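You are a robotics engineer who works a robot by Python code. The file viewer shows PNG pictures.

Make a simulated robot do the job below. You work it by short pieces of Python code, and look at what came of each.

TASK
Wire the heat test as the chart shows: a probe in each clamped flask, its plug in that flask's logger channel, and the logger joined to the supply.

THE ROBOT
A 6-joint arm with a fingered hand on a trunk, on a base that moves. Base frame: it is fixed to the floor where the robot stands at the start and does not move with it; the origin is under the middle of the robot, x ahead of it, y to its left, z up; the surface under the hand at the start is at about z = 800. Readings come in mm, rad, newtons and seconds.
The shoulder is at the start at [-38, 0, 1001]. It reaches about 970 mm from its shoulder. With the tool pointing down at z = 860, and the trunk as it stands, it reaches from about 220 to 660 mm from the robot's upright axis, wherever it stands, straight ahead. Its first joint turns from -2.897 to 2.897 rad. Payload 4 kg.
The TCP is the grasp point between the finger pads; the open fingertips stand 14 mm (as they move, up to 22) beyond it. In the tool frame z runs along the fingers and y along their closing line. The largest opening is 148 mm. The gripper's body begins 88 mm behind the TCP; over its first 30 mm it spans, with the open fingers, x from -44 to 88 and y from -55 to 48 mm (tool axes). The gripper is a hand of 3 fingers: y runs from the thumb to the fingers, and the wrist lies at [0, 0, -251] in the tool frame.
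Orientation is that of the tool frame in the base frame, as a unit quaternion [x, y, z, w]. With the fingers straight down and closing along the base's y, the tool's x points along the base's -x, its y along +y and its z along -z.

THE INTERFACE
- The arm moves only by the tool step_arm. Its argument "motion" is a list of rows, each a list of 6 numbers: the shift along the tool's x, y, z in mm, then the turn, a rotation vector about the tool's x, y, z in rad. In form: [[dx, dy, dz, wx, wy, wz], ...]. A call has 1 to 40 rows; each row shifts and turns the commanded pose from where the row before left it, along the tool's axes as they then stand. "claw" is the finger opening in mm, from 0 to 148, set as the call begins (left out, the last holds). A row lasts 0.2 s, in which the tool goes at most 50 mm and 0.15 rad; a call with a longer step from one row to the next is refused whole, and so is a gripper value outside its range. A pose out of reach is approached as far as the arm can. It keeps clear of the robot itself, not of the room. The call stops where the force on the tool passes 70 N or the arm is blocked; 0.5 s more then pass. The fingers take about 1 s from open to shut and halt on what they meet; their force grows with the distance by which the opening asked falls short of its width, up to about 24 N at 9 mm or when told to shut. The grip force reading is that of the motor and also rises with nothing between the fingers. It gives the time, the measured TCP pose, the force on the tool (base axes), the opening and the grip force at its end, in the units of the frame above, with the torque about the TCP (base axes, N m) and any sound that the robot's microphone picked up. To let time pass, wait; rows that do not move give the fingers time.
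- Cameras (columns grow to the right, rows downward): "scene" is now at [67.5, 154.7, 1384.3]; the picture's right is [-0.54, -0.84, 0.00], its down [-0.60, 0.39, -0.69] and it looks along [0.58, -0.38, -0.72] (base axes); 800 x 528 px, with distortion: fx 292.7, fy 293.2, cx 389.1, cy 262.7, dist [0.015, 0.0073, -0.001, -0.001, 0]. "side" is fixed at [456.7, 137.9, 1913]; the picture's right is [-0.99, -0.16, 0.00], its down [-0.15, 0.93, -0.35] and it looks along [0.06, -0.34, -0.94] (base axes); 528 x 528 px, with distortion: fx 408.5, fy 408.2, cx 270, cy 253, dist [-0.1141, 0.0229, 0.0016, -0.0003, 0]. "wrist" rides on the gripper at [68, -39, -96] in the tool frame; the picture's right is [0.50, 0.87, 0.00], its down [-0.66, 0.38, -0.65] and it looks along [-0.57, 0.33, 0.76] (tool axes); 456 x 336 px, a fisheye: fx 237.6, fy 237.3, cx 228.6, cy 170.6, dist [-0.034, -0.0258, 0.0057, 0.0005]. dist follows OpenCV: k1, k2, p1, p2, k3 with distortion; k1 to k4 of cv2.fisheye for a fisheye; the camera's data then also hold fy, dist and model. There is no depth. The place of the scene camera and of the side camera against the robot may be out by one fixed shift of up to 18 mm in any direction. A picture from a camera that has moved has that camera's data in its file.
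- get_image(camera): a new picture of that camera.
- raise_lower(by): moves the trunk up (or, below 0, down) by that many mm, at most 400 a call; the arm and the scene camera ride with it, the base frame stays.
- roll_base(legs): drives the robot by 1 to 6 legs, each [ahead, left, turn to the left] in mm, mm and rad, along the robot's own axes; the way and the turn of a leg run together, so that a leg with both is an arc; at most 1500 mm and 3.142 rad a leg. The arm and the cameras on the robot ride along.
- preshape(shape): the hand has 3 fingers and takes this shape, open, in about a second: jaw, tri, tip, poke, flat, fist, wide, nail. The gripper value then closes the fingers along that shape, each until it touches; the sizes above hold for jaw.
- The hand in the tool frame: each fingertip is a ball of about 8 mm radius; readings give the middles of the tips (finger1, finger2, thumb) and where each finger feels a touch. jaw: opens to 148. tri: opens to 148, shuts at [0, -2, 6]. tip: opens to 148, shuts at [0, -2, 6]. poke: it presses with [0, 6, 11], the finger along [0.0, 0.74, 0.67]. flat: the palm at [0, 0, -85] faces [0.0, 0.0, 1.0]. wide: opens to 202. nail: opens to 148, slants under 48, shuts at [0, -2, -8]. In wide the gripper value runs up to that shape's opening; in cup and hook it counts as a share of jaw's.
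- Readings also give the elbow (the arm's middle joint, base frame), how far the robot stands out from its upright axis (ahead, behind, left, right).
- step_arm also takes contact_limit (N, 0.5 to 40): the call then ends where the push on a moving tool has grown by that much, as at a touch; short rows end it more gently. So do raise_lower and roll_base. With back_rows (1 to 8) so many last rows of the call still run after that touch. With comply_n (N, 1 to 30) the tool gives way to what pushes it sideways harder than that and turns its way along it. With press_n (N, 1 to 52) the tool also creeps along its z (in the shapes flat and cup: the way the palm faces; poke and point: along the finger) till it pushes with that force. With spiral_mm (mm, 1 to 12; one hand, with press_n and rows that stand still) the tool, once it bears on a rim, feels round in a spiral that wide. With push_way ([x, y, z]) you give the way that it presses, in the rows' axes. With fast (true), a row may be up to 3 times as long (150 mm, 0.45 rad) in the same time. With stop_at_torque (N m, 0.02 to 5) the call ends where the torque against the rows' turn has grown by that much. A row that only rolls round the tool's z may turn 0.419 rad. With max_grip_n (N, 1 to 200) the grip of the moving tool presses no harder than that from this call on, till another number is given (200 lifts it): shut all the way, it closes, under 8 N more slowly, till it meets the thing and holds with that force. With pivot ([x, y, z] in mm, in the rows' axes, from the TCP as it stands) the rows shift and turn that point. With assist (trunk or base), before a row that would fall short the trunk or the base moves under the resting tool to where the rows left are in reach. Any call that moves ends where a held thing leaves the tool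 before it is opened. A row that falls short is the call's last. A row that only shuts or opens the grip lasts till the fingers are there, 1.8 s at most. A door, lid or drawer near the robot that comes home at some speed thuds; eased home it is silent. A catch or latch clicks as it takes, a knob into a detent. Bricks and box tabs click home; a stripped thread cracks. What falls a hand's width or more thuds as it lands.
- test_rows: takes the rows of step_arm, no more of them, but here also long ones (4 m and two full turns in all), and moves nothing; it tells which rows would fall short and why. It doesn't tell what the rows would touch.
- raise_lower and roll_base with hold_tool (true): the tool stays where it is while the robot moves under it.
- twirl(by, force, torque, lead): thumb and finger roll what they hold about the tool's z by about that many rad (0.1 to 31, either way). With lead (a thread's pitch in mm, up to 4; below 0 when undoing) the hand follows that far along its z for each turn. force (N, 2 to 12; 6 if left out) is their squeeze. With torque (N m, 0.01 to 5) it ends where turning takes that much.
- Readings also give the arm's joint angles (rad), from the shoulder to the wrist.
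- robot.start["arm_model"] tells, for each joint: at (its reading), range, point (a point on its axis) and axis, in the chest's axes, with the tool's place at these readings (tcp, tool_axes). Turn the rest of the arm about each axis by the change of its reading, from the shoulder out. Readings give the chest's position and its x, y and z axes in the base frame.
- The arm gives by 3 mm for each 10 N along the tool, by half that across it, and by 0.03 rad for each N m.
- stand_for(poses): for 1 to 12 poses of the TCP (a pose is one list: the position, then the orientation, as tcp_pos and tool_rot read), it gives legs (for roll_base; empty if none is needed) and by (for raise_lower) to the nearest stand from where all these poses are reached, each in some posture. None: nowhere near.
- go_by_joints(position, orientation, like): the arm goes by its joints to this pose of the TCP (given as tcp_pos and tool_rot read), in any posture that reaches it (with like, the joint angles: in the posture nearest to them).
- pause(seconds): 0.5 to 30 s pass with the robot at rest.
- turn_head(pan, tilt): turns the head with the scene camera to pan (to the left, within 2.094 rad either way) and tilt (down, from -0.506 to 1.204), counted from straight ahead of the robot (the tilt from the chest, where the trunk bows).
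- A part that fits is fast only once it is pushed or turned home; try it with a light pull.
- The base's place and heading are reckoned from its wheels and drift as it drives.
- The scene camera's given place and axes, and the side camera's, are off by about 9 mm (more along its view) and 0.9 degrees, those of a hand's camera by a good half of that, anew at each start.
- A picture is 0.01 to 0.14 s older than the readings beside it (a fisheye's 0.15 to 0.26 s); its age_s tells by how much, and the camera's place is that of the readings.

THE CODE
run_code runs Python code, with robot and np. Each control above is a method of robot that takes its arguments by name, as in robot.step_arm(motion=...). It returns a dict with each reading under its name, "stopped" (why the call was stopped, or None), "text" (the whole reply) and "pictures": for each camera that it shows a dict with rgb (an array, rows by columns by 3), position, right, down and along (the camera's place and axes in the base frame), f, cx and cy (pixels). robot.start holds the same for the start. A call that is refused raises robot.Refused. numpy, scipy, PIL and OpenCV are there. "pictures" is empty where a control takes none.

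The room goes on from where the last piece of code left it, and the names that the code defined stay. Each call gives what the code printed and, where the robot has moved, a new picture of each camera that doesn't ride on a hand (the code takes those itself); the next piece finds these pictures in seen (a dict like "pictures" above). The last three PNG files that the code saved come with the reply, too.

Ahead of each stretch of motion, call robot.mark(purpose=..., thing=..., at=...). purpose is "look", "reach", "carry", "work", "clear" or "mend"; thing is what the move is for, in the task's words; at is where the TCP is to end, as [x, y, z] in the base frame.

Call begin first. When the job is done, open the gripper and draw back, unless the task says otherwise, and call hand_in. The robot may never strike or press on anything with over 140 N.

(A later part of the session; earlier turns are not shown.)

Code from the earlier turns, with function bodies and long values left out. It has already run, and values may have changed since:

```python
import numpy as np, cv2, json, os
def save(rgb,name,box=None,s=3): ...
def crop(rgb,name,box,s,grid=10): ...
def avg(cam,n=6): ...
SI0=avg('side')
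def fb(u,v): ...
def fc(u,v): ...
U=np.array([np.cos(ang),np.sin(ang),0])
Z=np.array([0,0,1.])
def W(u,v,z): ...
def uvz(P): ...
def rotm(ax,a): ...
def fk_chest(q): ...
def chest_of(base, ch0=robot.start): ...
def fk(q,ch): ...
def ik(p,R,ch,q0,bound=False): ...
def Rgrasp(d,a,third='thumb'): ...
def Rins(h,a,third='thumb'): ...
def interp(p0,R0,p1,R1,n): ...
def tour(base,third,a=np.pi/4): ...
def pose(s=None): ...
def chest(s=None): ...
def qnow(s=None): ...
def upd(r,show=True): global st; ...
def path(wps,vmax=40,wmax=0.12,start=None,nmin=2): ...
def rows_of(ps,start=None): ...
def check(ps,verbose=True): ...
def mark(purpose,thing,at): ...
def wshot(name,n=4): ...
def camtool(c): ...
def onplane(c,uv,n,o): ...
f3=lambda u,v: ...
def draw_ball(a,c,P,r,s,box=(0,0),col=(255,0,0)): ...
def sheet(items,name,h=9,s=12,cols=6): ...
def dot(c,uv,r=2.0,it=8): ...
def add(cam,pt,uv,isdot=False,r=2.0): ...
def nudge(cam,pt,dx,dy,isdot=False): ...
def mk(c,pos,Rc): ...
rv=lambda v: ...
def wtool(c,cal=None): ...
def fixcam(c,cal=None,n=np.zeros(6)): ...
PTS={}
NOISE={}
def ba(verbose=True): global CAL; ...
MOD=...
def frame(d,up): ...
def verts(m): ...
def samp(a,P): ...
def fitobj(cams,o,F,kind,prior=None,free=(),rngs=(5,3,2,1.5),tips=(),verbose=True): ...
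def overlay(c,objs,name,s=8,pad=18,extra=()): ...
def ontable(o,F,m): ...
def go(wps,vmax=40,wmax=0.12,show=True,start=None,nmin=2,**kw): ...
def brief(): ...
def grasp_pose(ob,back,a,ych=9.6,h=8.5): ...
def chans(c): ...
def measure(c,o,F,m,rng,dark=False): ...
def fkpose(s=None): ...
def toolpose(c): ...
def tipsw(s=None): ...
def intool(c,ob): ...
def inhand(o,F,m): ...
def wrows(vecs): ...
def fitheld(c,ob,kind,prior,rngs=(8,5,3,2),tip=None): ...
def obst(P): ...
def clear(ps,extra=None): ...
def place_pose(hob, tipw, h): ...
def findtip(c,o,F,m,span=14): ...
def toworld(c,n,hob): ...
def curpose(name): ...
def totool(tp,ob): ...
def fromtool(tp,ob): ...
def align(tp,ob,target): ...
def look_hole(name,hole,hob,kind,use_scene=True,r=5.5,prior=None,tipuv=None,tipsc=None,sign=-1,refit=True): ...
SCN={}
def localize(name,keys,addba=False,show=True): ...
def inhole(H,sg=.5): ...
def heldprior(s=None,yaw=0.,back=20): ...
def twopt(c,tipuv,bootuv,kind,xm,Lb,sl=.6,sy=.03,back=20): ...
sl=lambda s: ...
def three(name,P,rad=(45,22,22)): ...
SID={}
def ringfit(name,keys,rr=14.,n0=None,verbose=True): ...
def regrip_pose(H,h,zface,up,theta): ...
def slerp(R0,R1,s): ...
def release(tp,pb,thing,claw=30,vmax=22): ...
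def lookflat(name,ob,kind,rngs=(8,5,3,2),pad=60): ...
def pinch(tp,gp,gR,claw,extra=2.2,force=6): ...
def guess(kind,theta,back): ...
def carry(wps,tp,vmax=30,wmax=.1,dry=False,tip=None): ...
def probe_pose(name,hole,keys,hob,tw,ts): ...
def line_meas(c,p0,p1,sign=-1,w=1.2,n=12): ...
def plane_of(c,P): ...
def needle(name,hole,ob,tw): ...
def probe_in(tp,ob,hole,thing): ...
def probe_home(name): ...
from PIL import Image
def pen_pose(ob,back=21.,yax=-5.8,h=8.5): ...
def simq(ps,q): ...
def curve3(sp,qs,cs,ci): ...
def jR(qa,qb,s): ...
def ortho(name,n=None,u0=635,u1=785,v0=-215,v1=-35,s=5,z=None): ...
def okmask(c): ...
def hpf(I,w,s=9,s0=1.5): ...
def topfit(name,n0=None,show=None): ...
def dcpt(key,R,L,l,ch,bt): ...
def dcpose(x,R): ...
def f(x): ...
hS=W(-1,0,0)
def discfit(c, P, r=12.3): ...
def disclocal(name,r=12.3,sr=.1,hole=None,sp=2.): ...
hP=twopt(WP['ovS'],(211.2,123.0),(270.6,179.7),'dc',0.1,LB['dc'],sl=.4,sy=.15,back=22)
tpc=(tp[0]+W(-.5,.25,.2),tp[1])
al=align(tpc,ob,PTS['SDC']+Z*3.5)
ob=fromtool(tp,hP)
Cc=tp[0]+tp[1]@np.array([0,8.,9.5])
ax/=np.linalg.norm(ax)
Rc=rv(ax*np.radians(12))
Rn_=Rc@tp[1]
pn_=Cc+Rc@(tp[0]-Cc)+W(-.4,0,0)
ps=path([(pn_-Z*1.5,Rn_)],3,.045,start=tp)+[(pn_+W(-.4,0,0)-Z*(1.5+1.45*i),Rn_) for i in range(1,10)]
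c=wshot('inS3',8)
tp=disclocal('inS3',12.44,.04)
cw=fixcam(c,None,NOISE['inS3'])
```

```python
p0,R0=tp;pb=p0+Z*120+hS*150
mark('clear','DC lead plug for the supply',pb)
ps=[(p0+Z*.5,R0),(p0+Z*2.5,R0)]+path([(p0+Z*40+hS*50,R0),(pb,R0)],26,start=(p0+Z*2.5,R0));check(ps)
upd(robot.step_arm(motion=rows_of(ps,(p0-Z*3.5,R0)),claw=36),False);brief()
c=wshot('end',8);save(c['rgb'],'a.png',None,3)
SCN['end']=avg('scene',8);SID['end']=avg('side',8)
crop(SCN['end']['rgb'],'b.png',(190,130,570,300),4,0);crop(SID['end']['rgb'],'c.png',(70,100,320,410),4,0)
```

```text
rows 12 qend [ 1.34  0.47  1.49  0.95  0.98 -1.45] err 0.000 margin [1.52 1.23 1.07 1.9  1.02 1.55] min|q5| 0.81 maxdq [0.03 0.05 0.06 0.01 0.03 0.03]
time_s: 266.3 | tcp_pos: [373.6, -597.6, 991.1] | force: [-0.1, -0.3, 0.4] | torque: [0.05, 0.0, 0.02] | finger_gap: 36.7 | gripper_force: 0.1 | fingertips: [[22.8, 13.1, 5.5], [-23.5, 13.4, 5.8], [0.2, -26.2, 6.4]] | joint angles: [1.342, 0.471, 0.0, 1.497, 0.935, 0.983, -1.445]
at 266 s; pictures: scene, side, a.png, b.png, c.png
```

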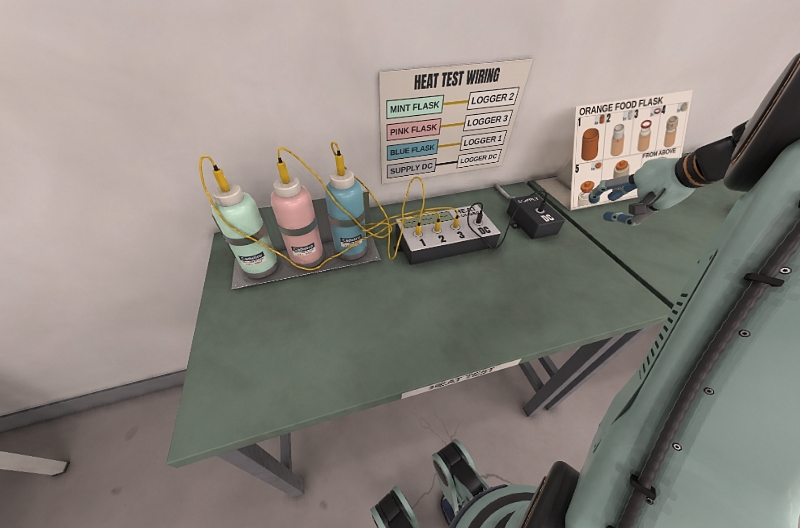

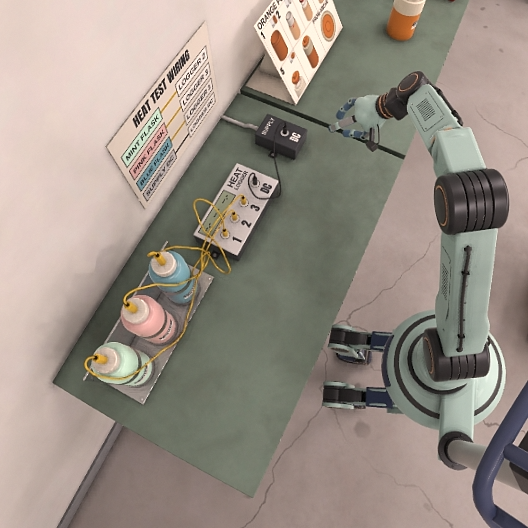

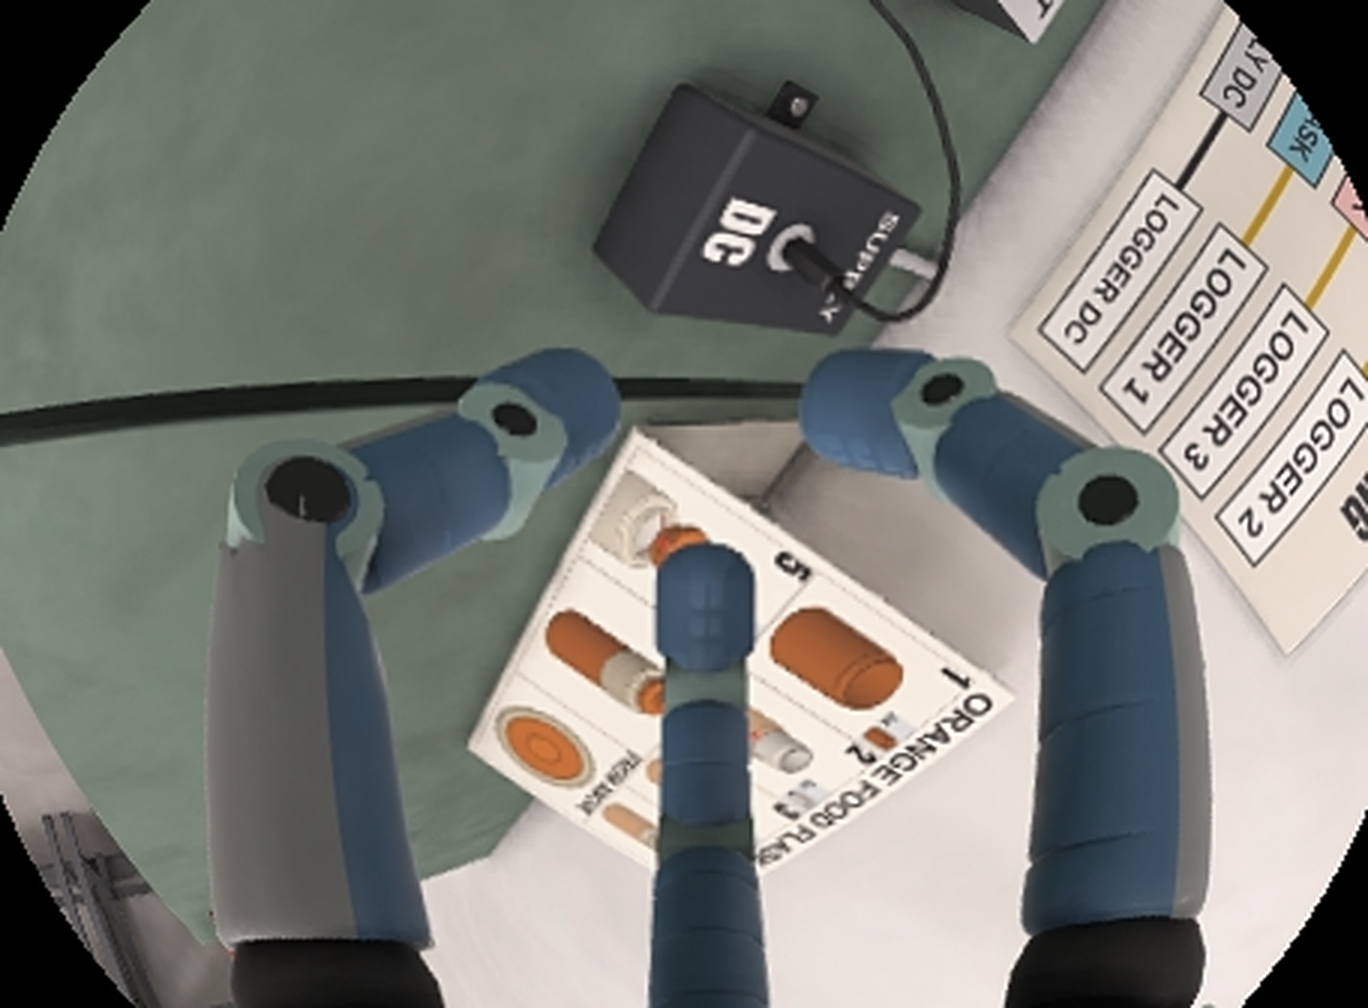

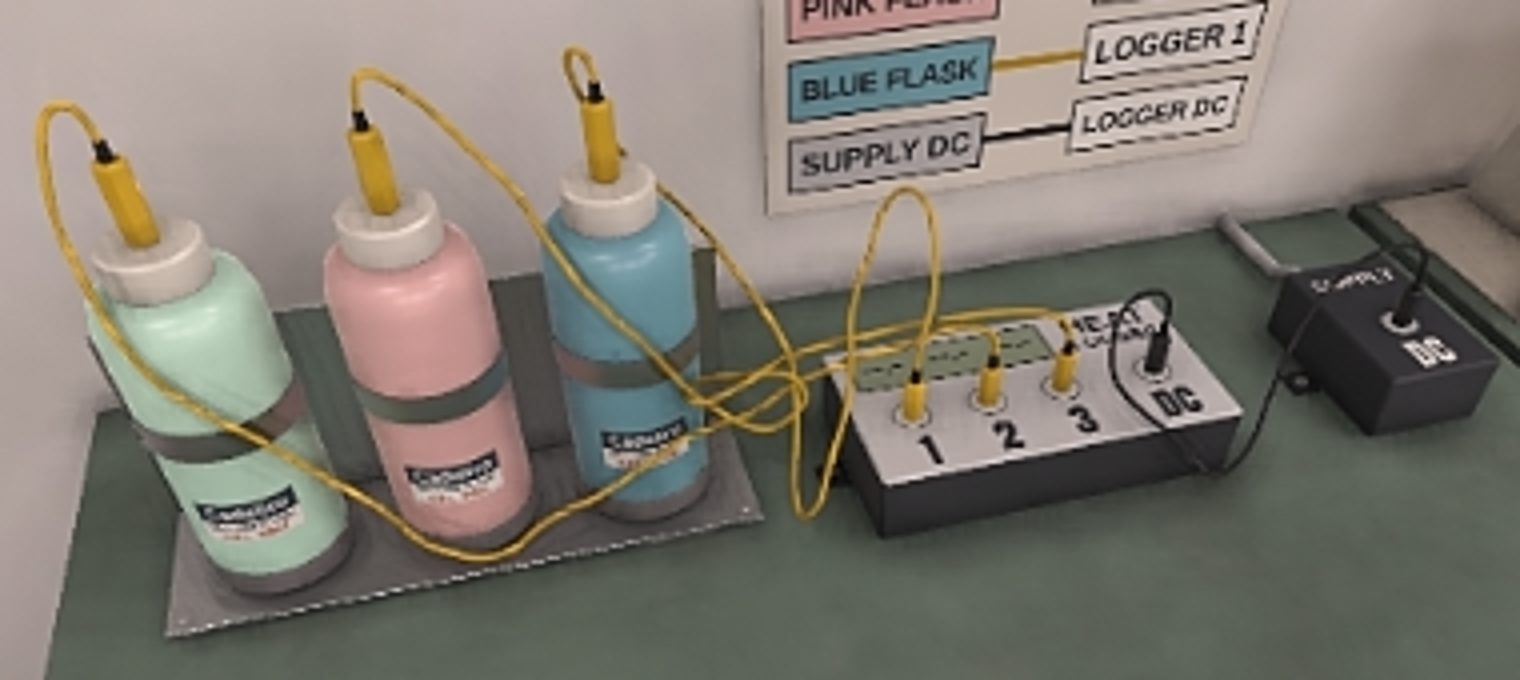

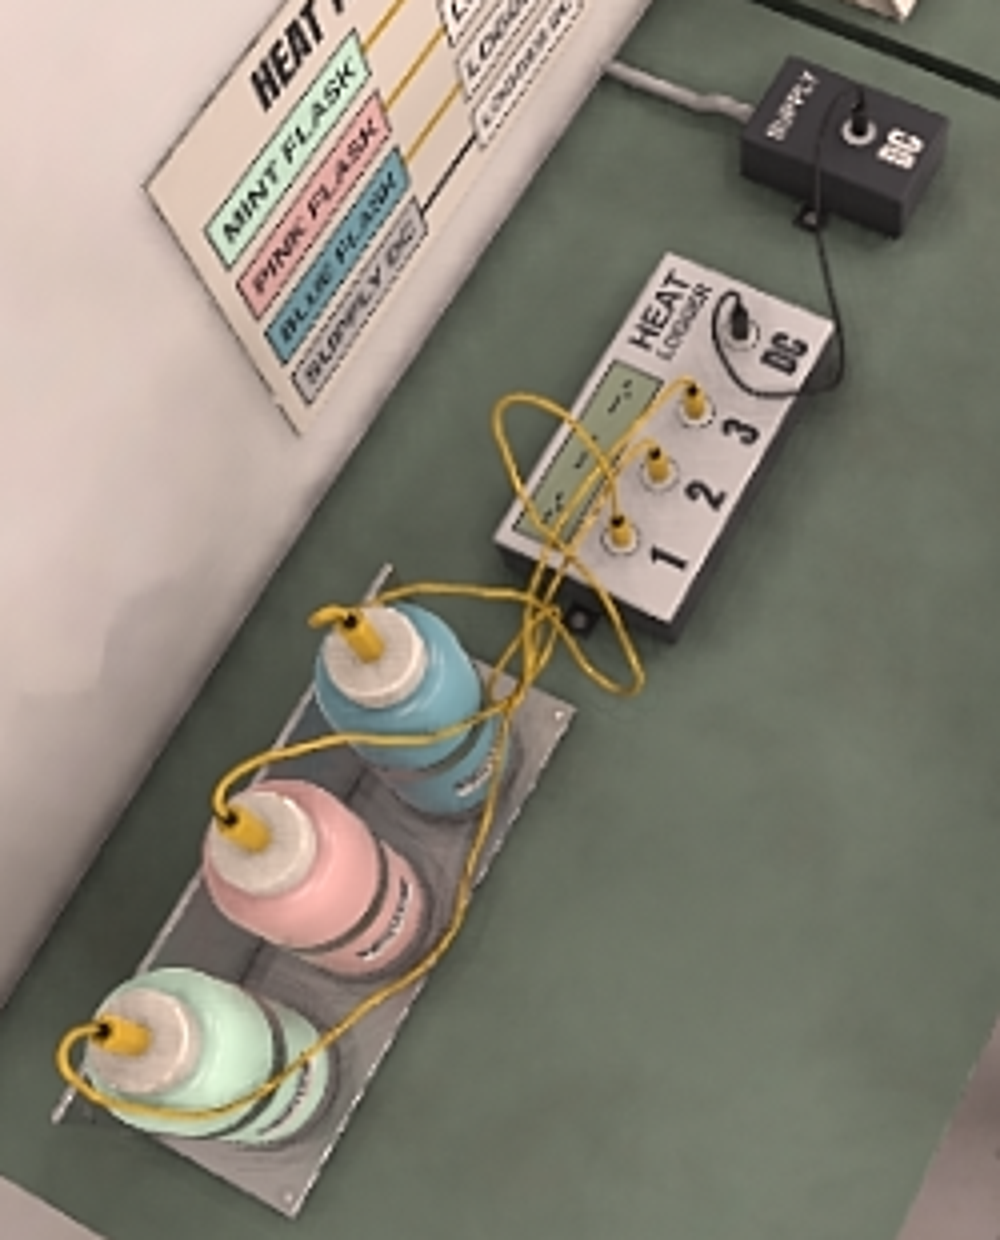

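```python
cs=fixcam(SCN['end']);ci=fixcam(SID['end'],None,NOISE['SI']);cs['pin']=False;ci['pin']=False
obs_=[]
for k,kind in(('mint','probe'),('pink','probe'),('blue','probe'),('L1','plug'),('L2','plug'),('L3','plug')):
    pr=lambda o,F,m:[*((o-PTS[k])[:2]/.5),F[0,0]/.02,F[1,0]/.02]
    o=fitobj([cs,ci],PTS[k]+Z*1,frame(-Z,U),kind,pr,rngs=(2,1.5),verbose=False);print(k,uvz(o[0]-PTS[k]));obs_.append((PTS[k]+Z*1,frame(-Z,U),{**MOD[kind],'l':.1}))
for k in('LDC','SDC'):obs_.append((PTS[k]+Z*1,frame(-Z,U),{**MOD['dc'],'l':.1}))
overlay(cs,obs_[:3],'a.png',s=8,pad=12);overlay({**cs,'rgb':(255*np.clip(cs['rgb']/220.,0,1)**.7).astype(np.uint8)},obs_[3:],'b.png',s=9,pad=10)
a=SI0['rgb'];b=SID['end']['rgb'];Image.fromarray(np.hstack([a,b])).resize((1584,792)).save('c.png')
```

```text
mint [0.3 0.3 0.2]
pink [ 0.35 -0.16 -0.51]
blue [ 0.24 -0.36 -0.09]
L1 [ 0.07 -0.4   2.1 ]
L2 [ 0.02 -0.17  1.91]
L3 [-0.04 -0.    2.07]
at 266 s; pictures: a.png, b.png, c.png
```

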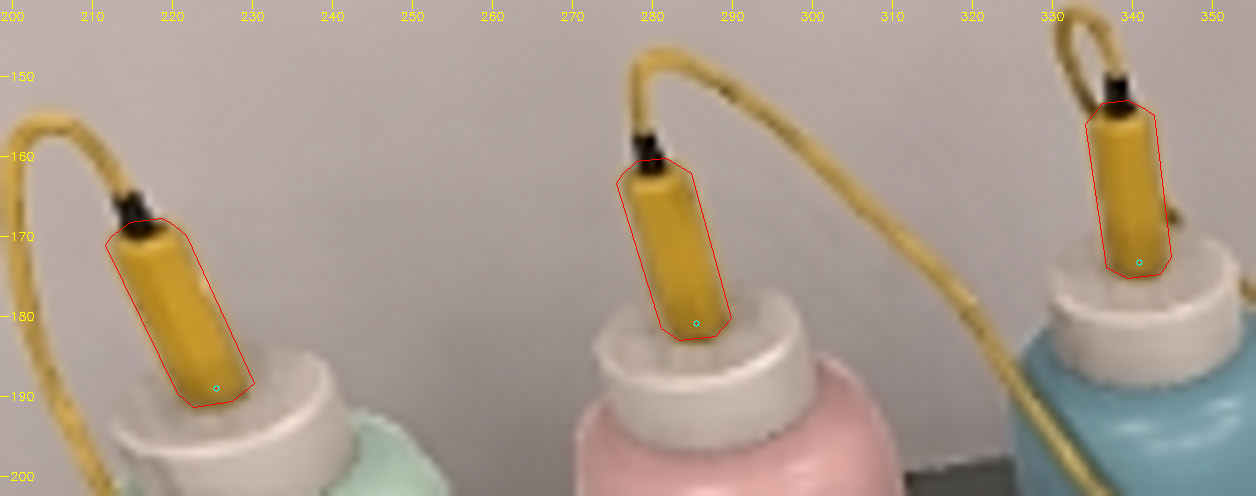

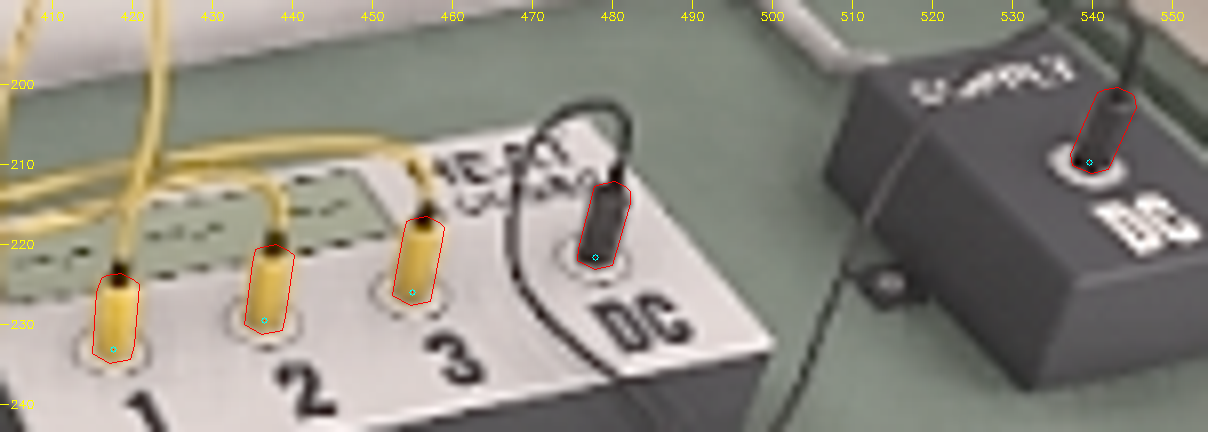

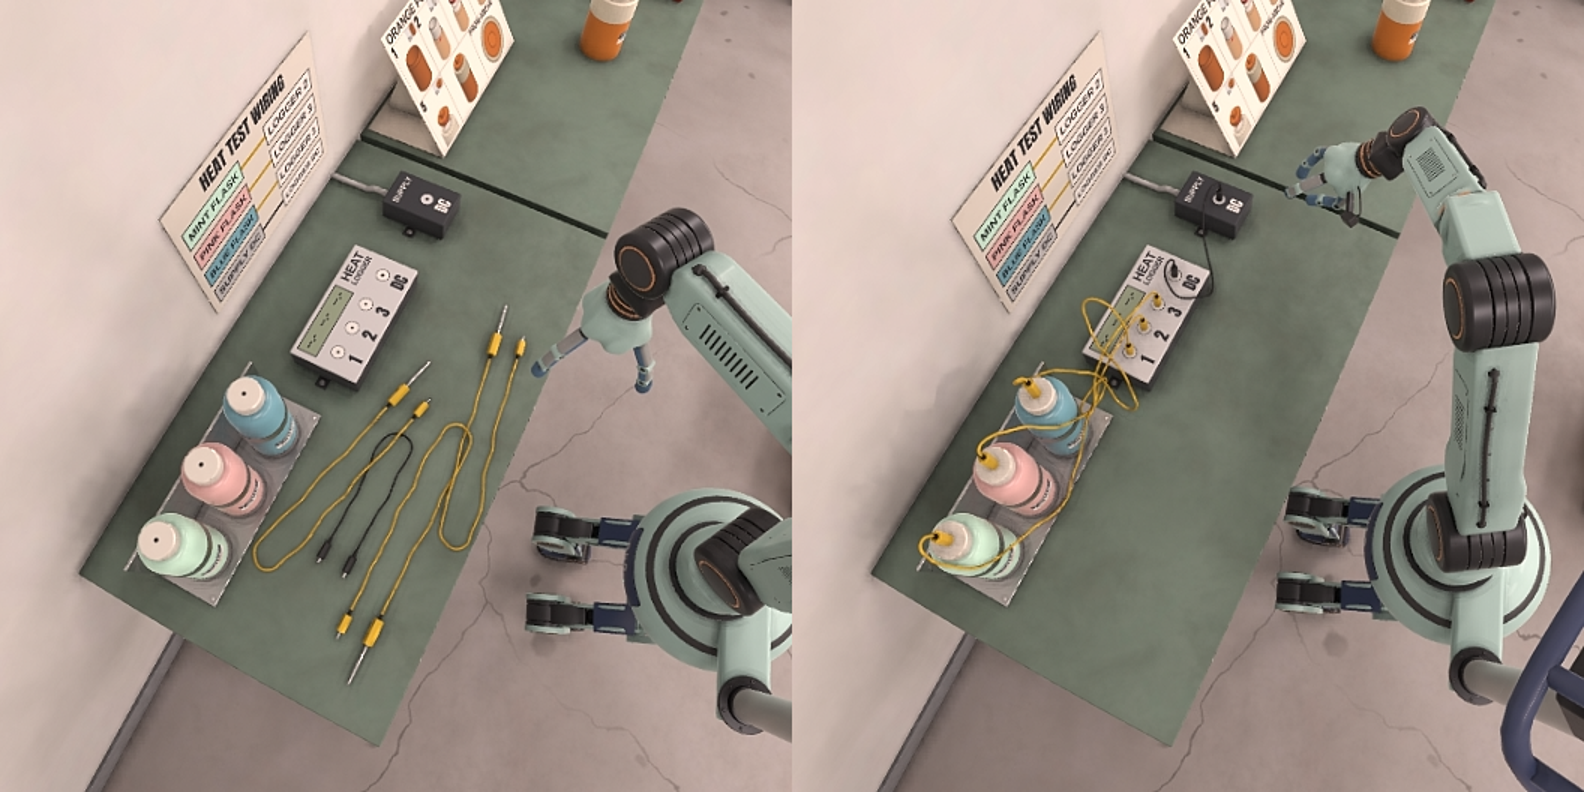

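Request:
hand_in()

```text
Handed in.
```

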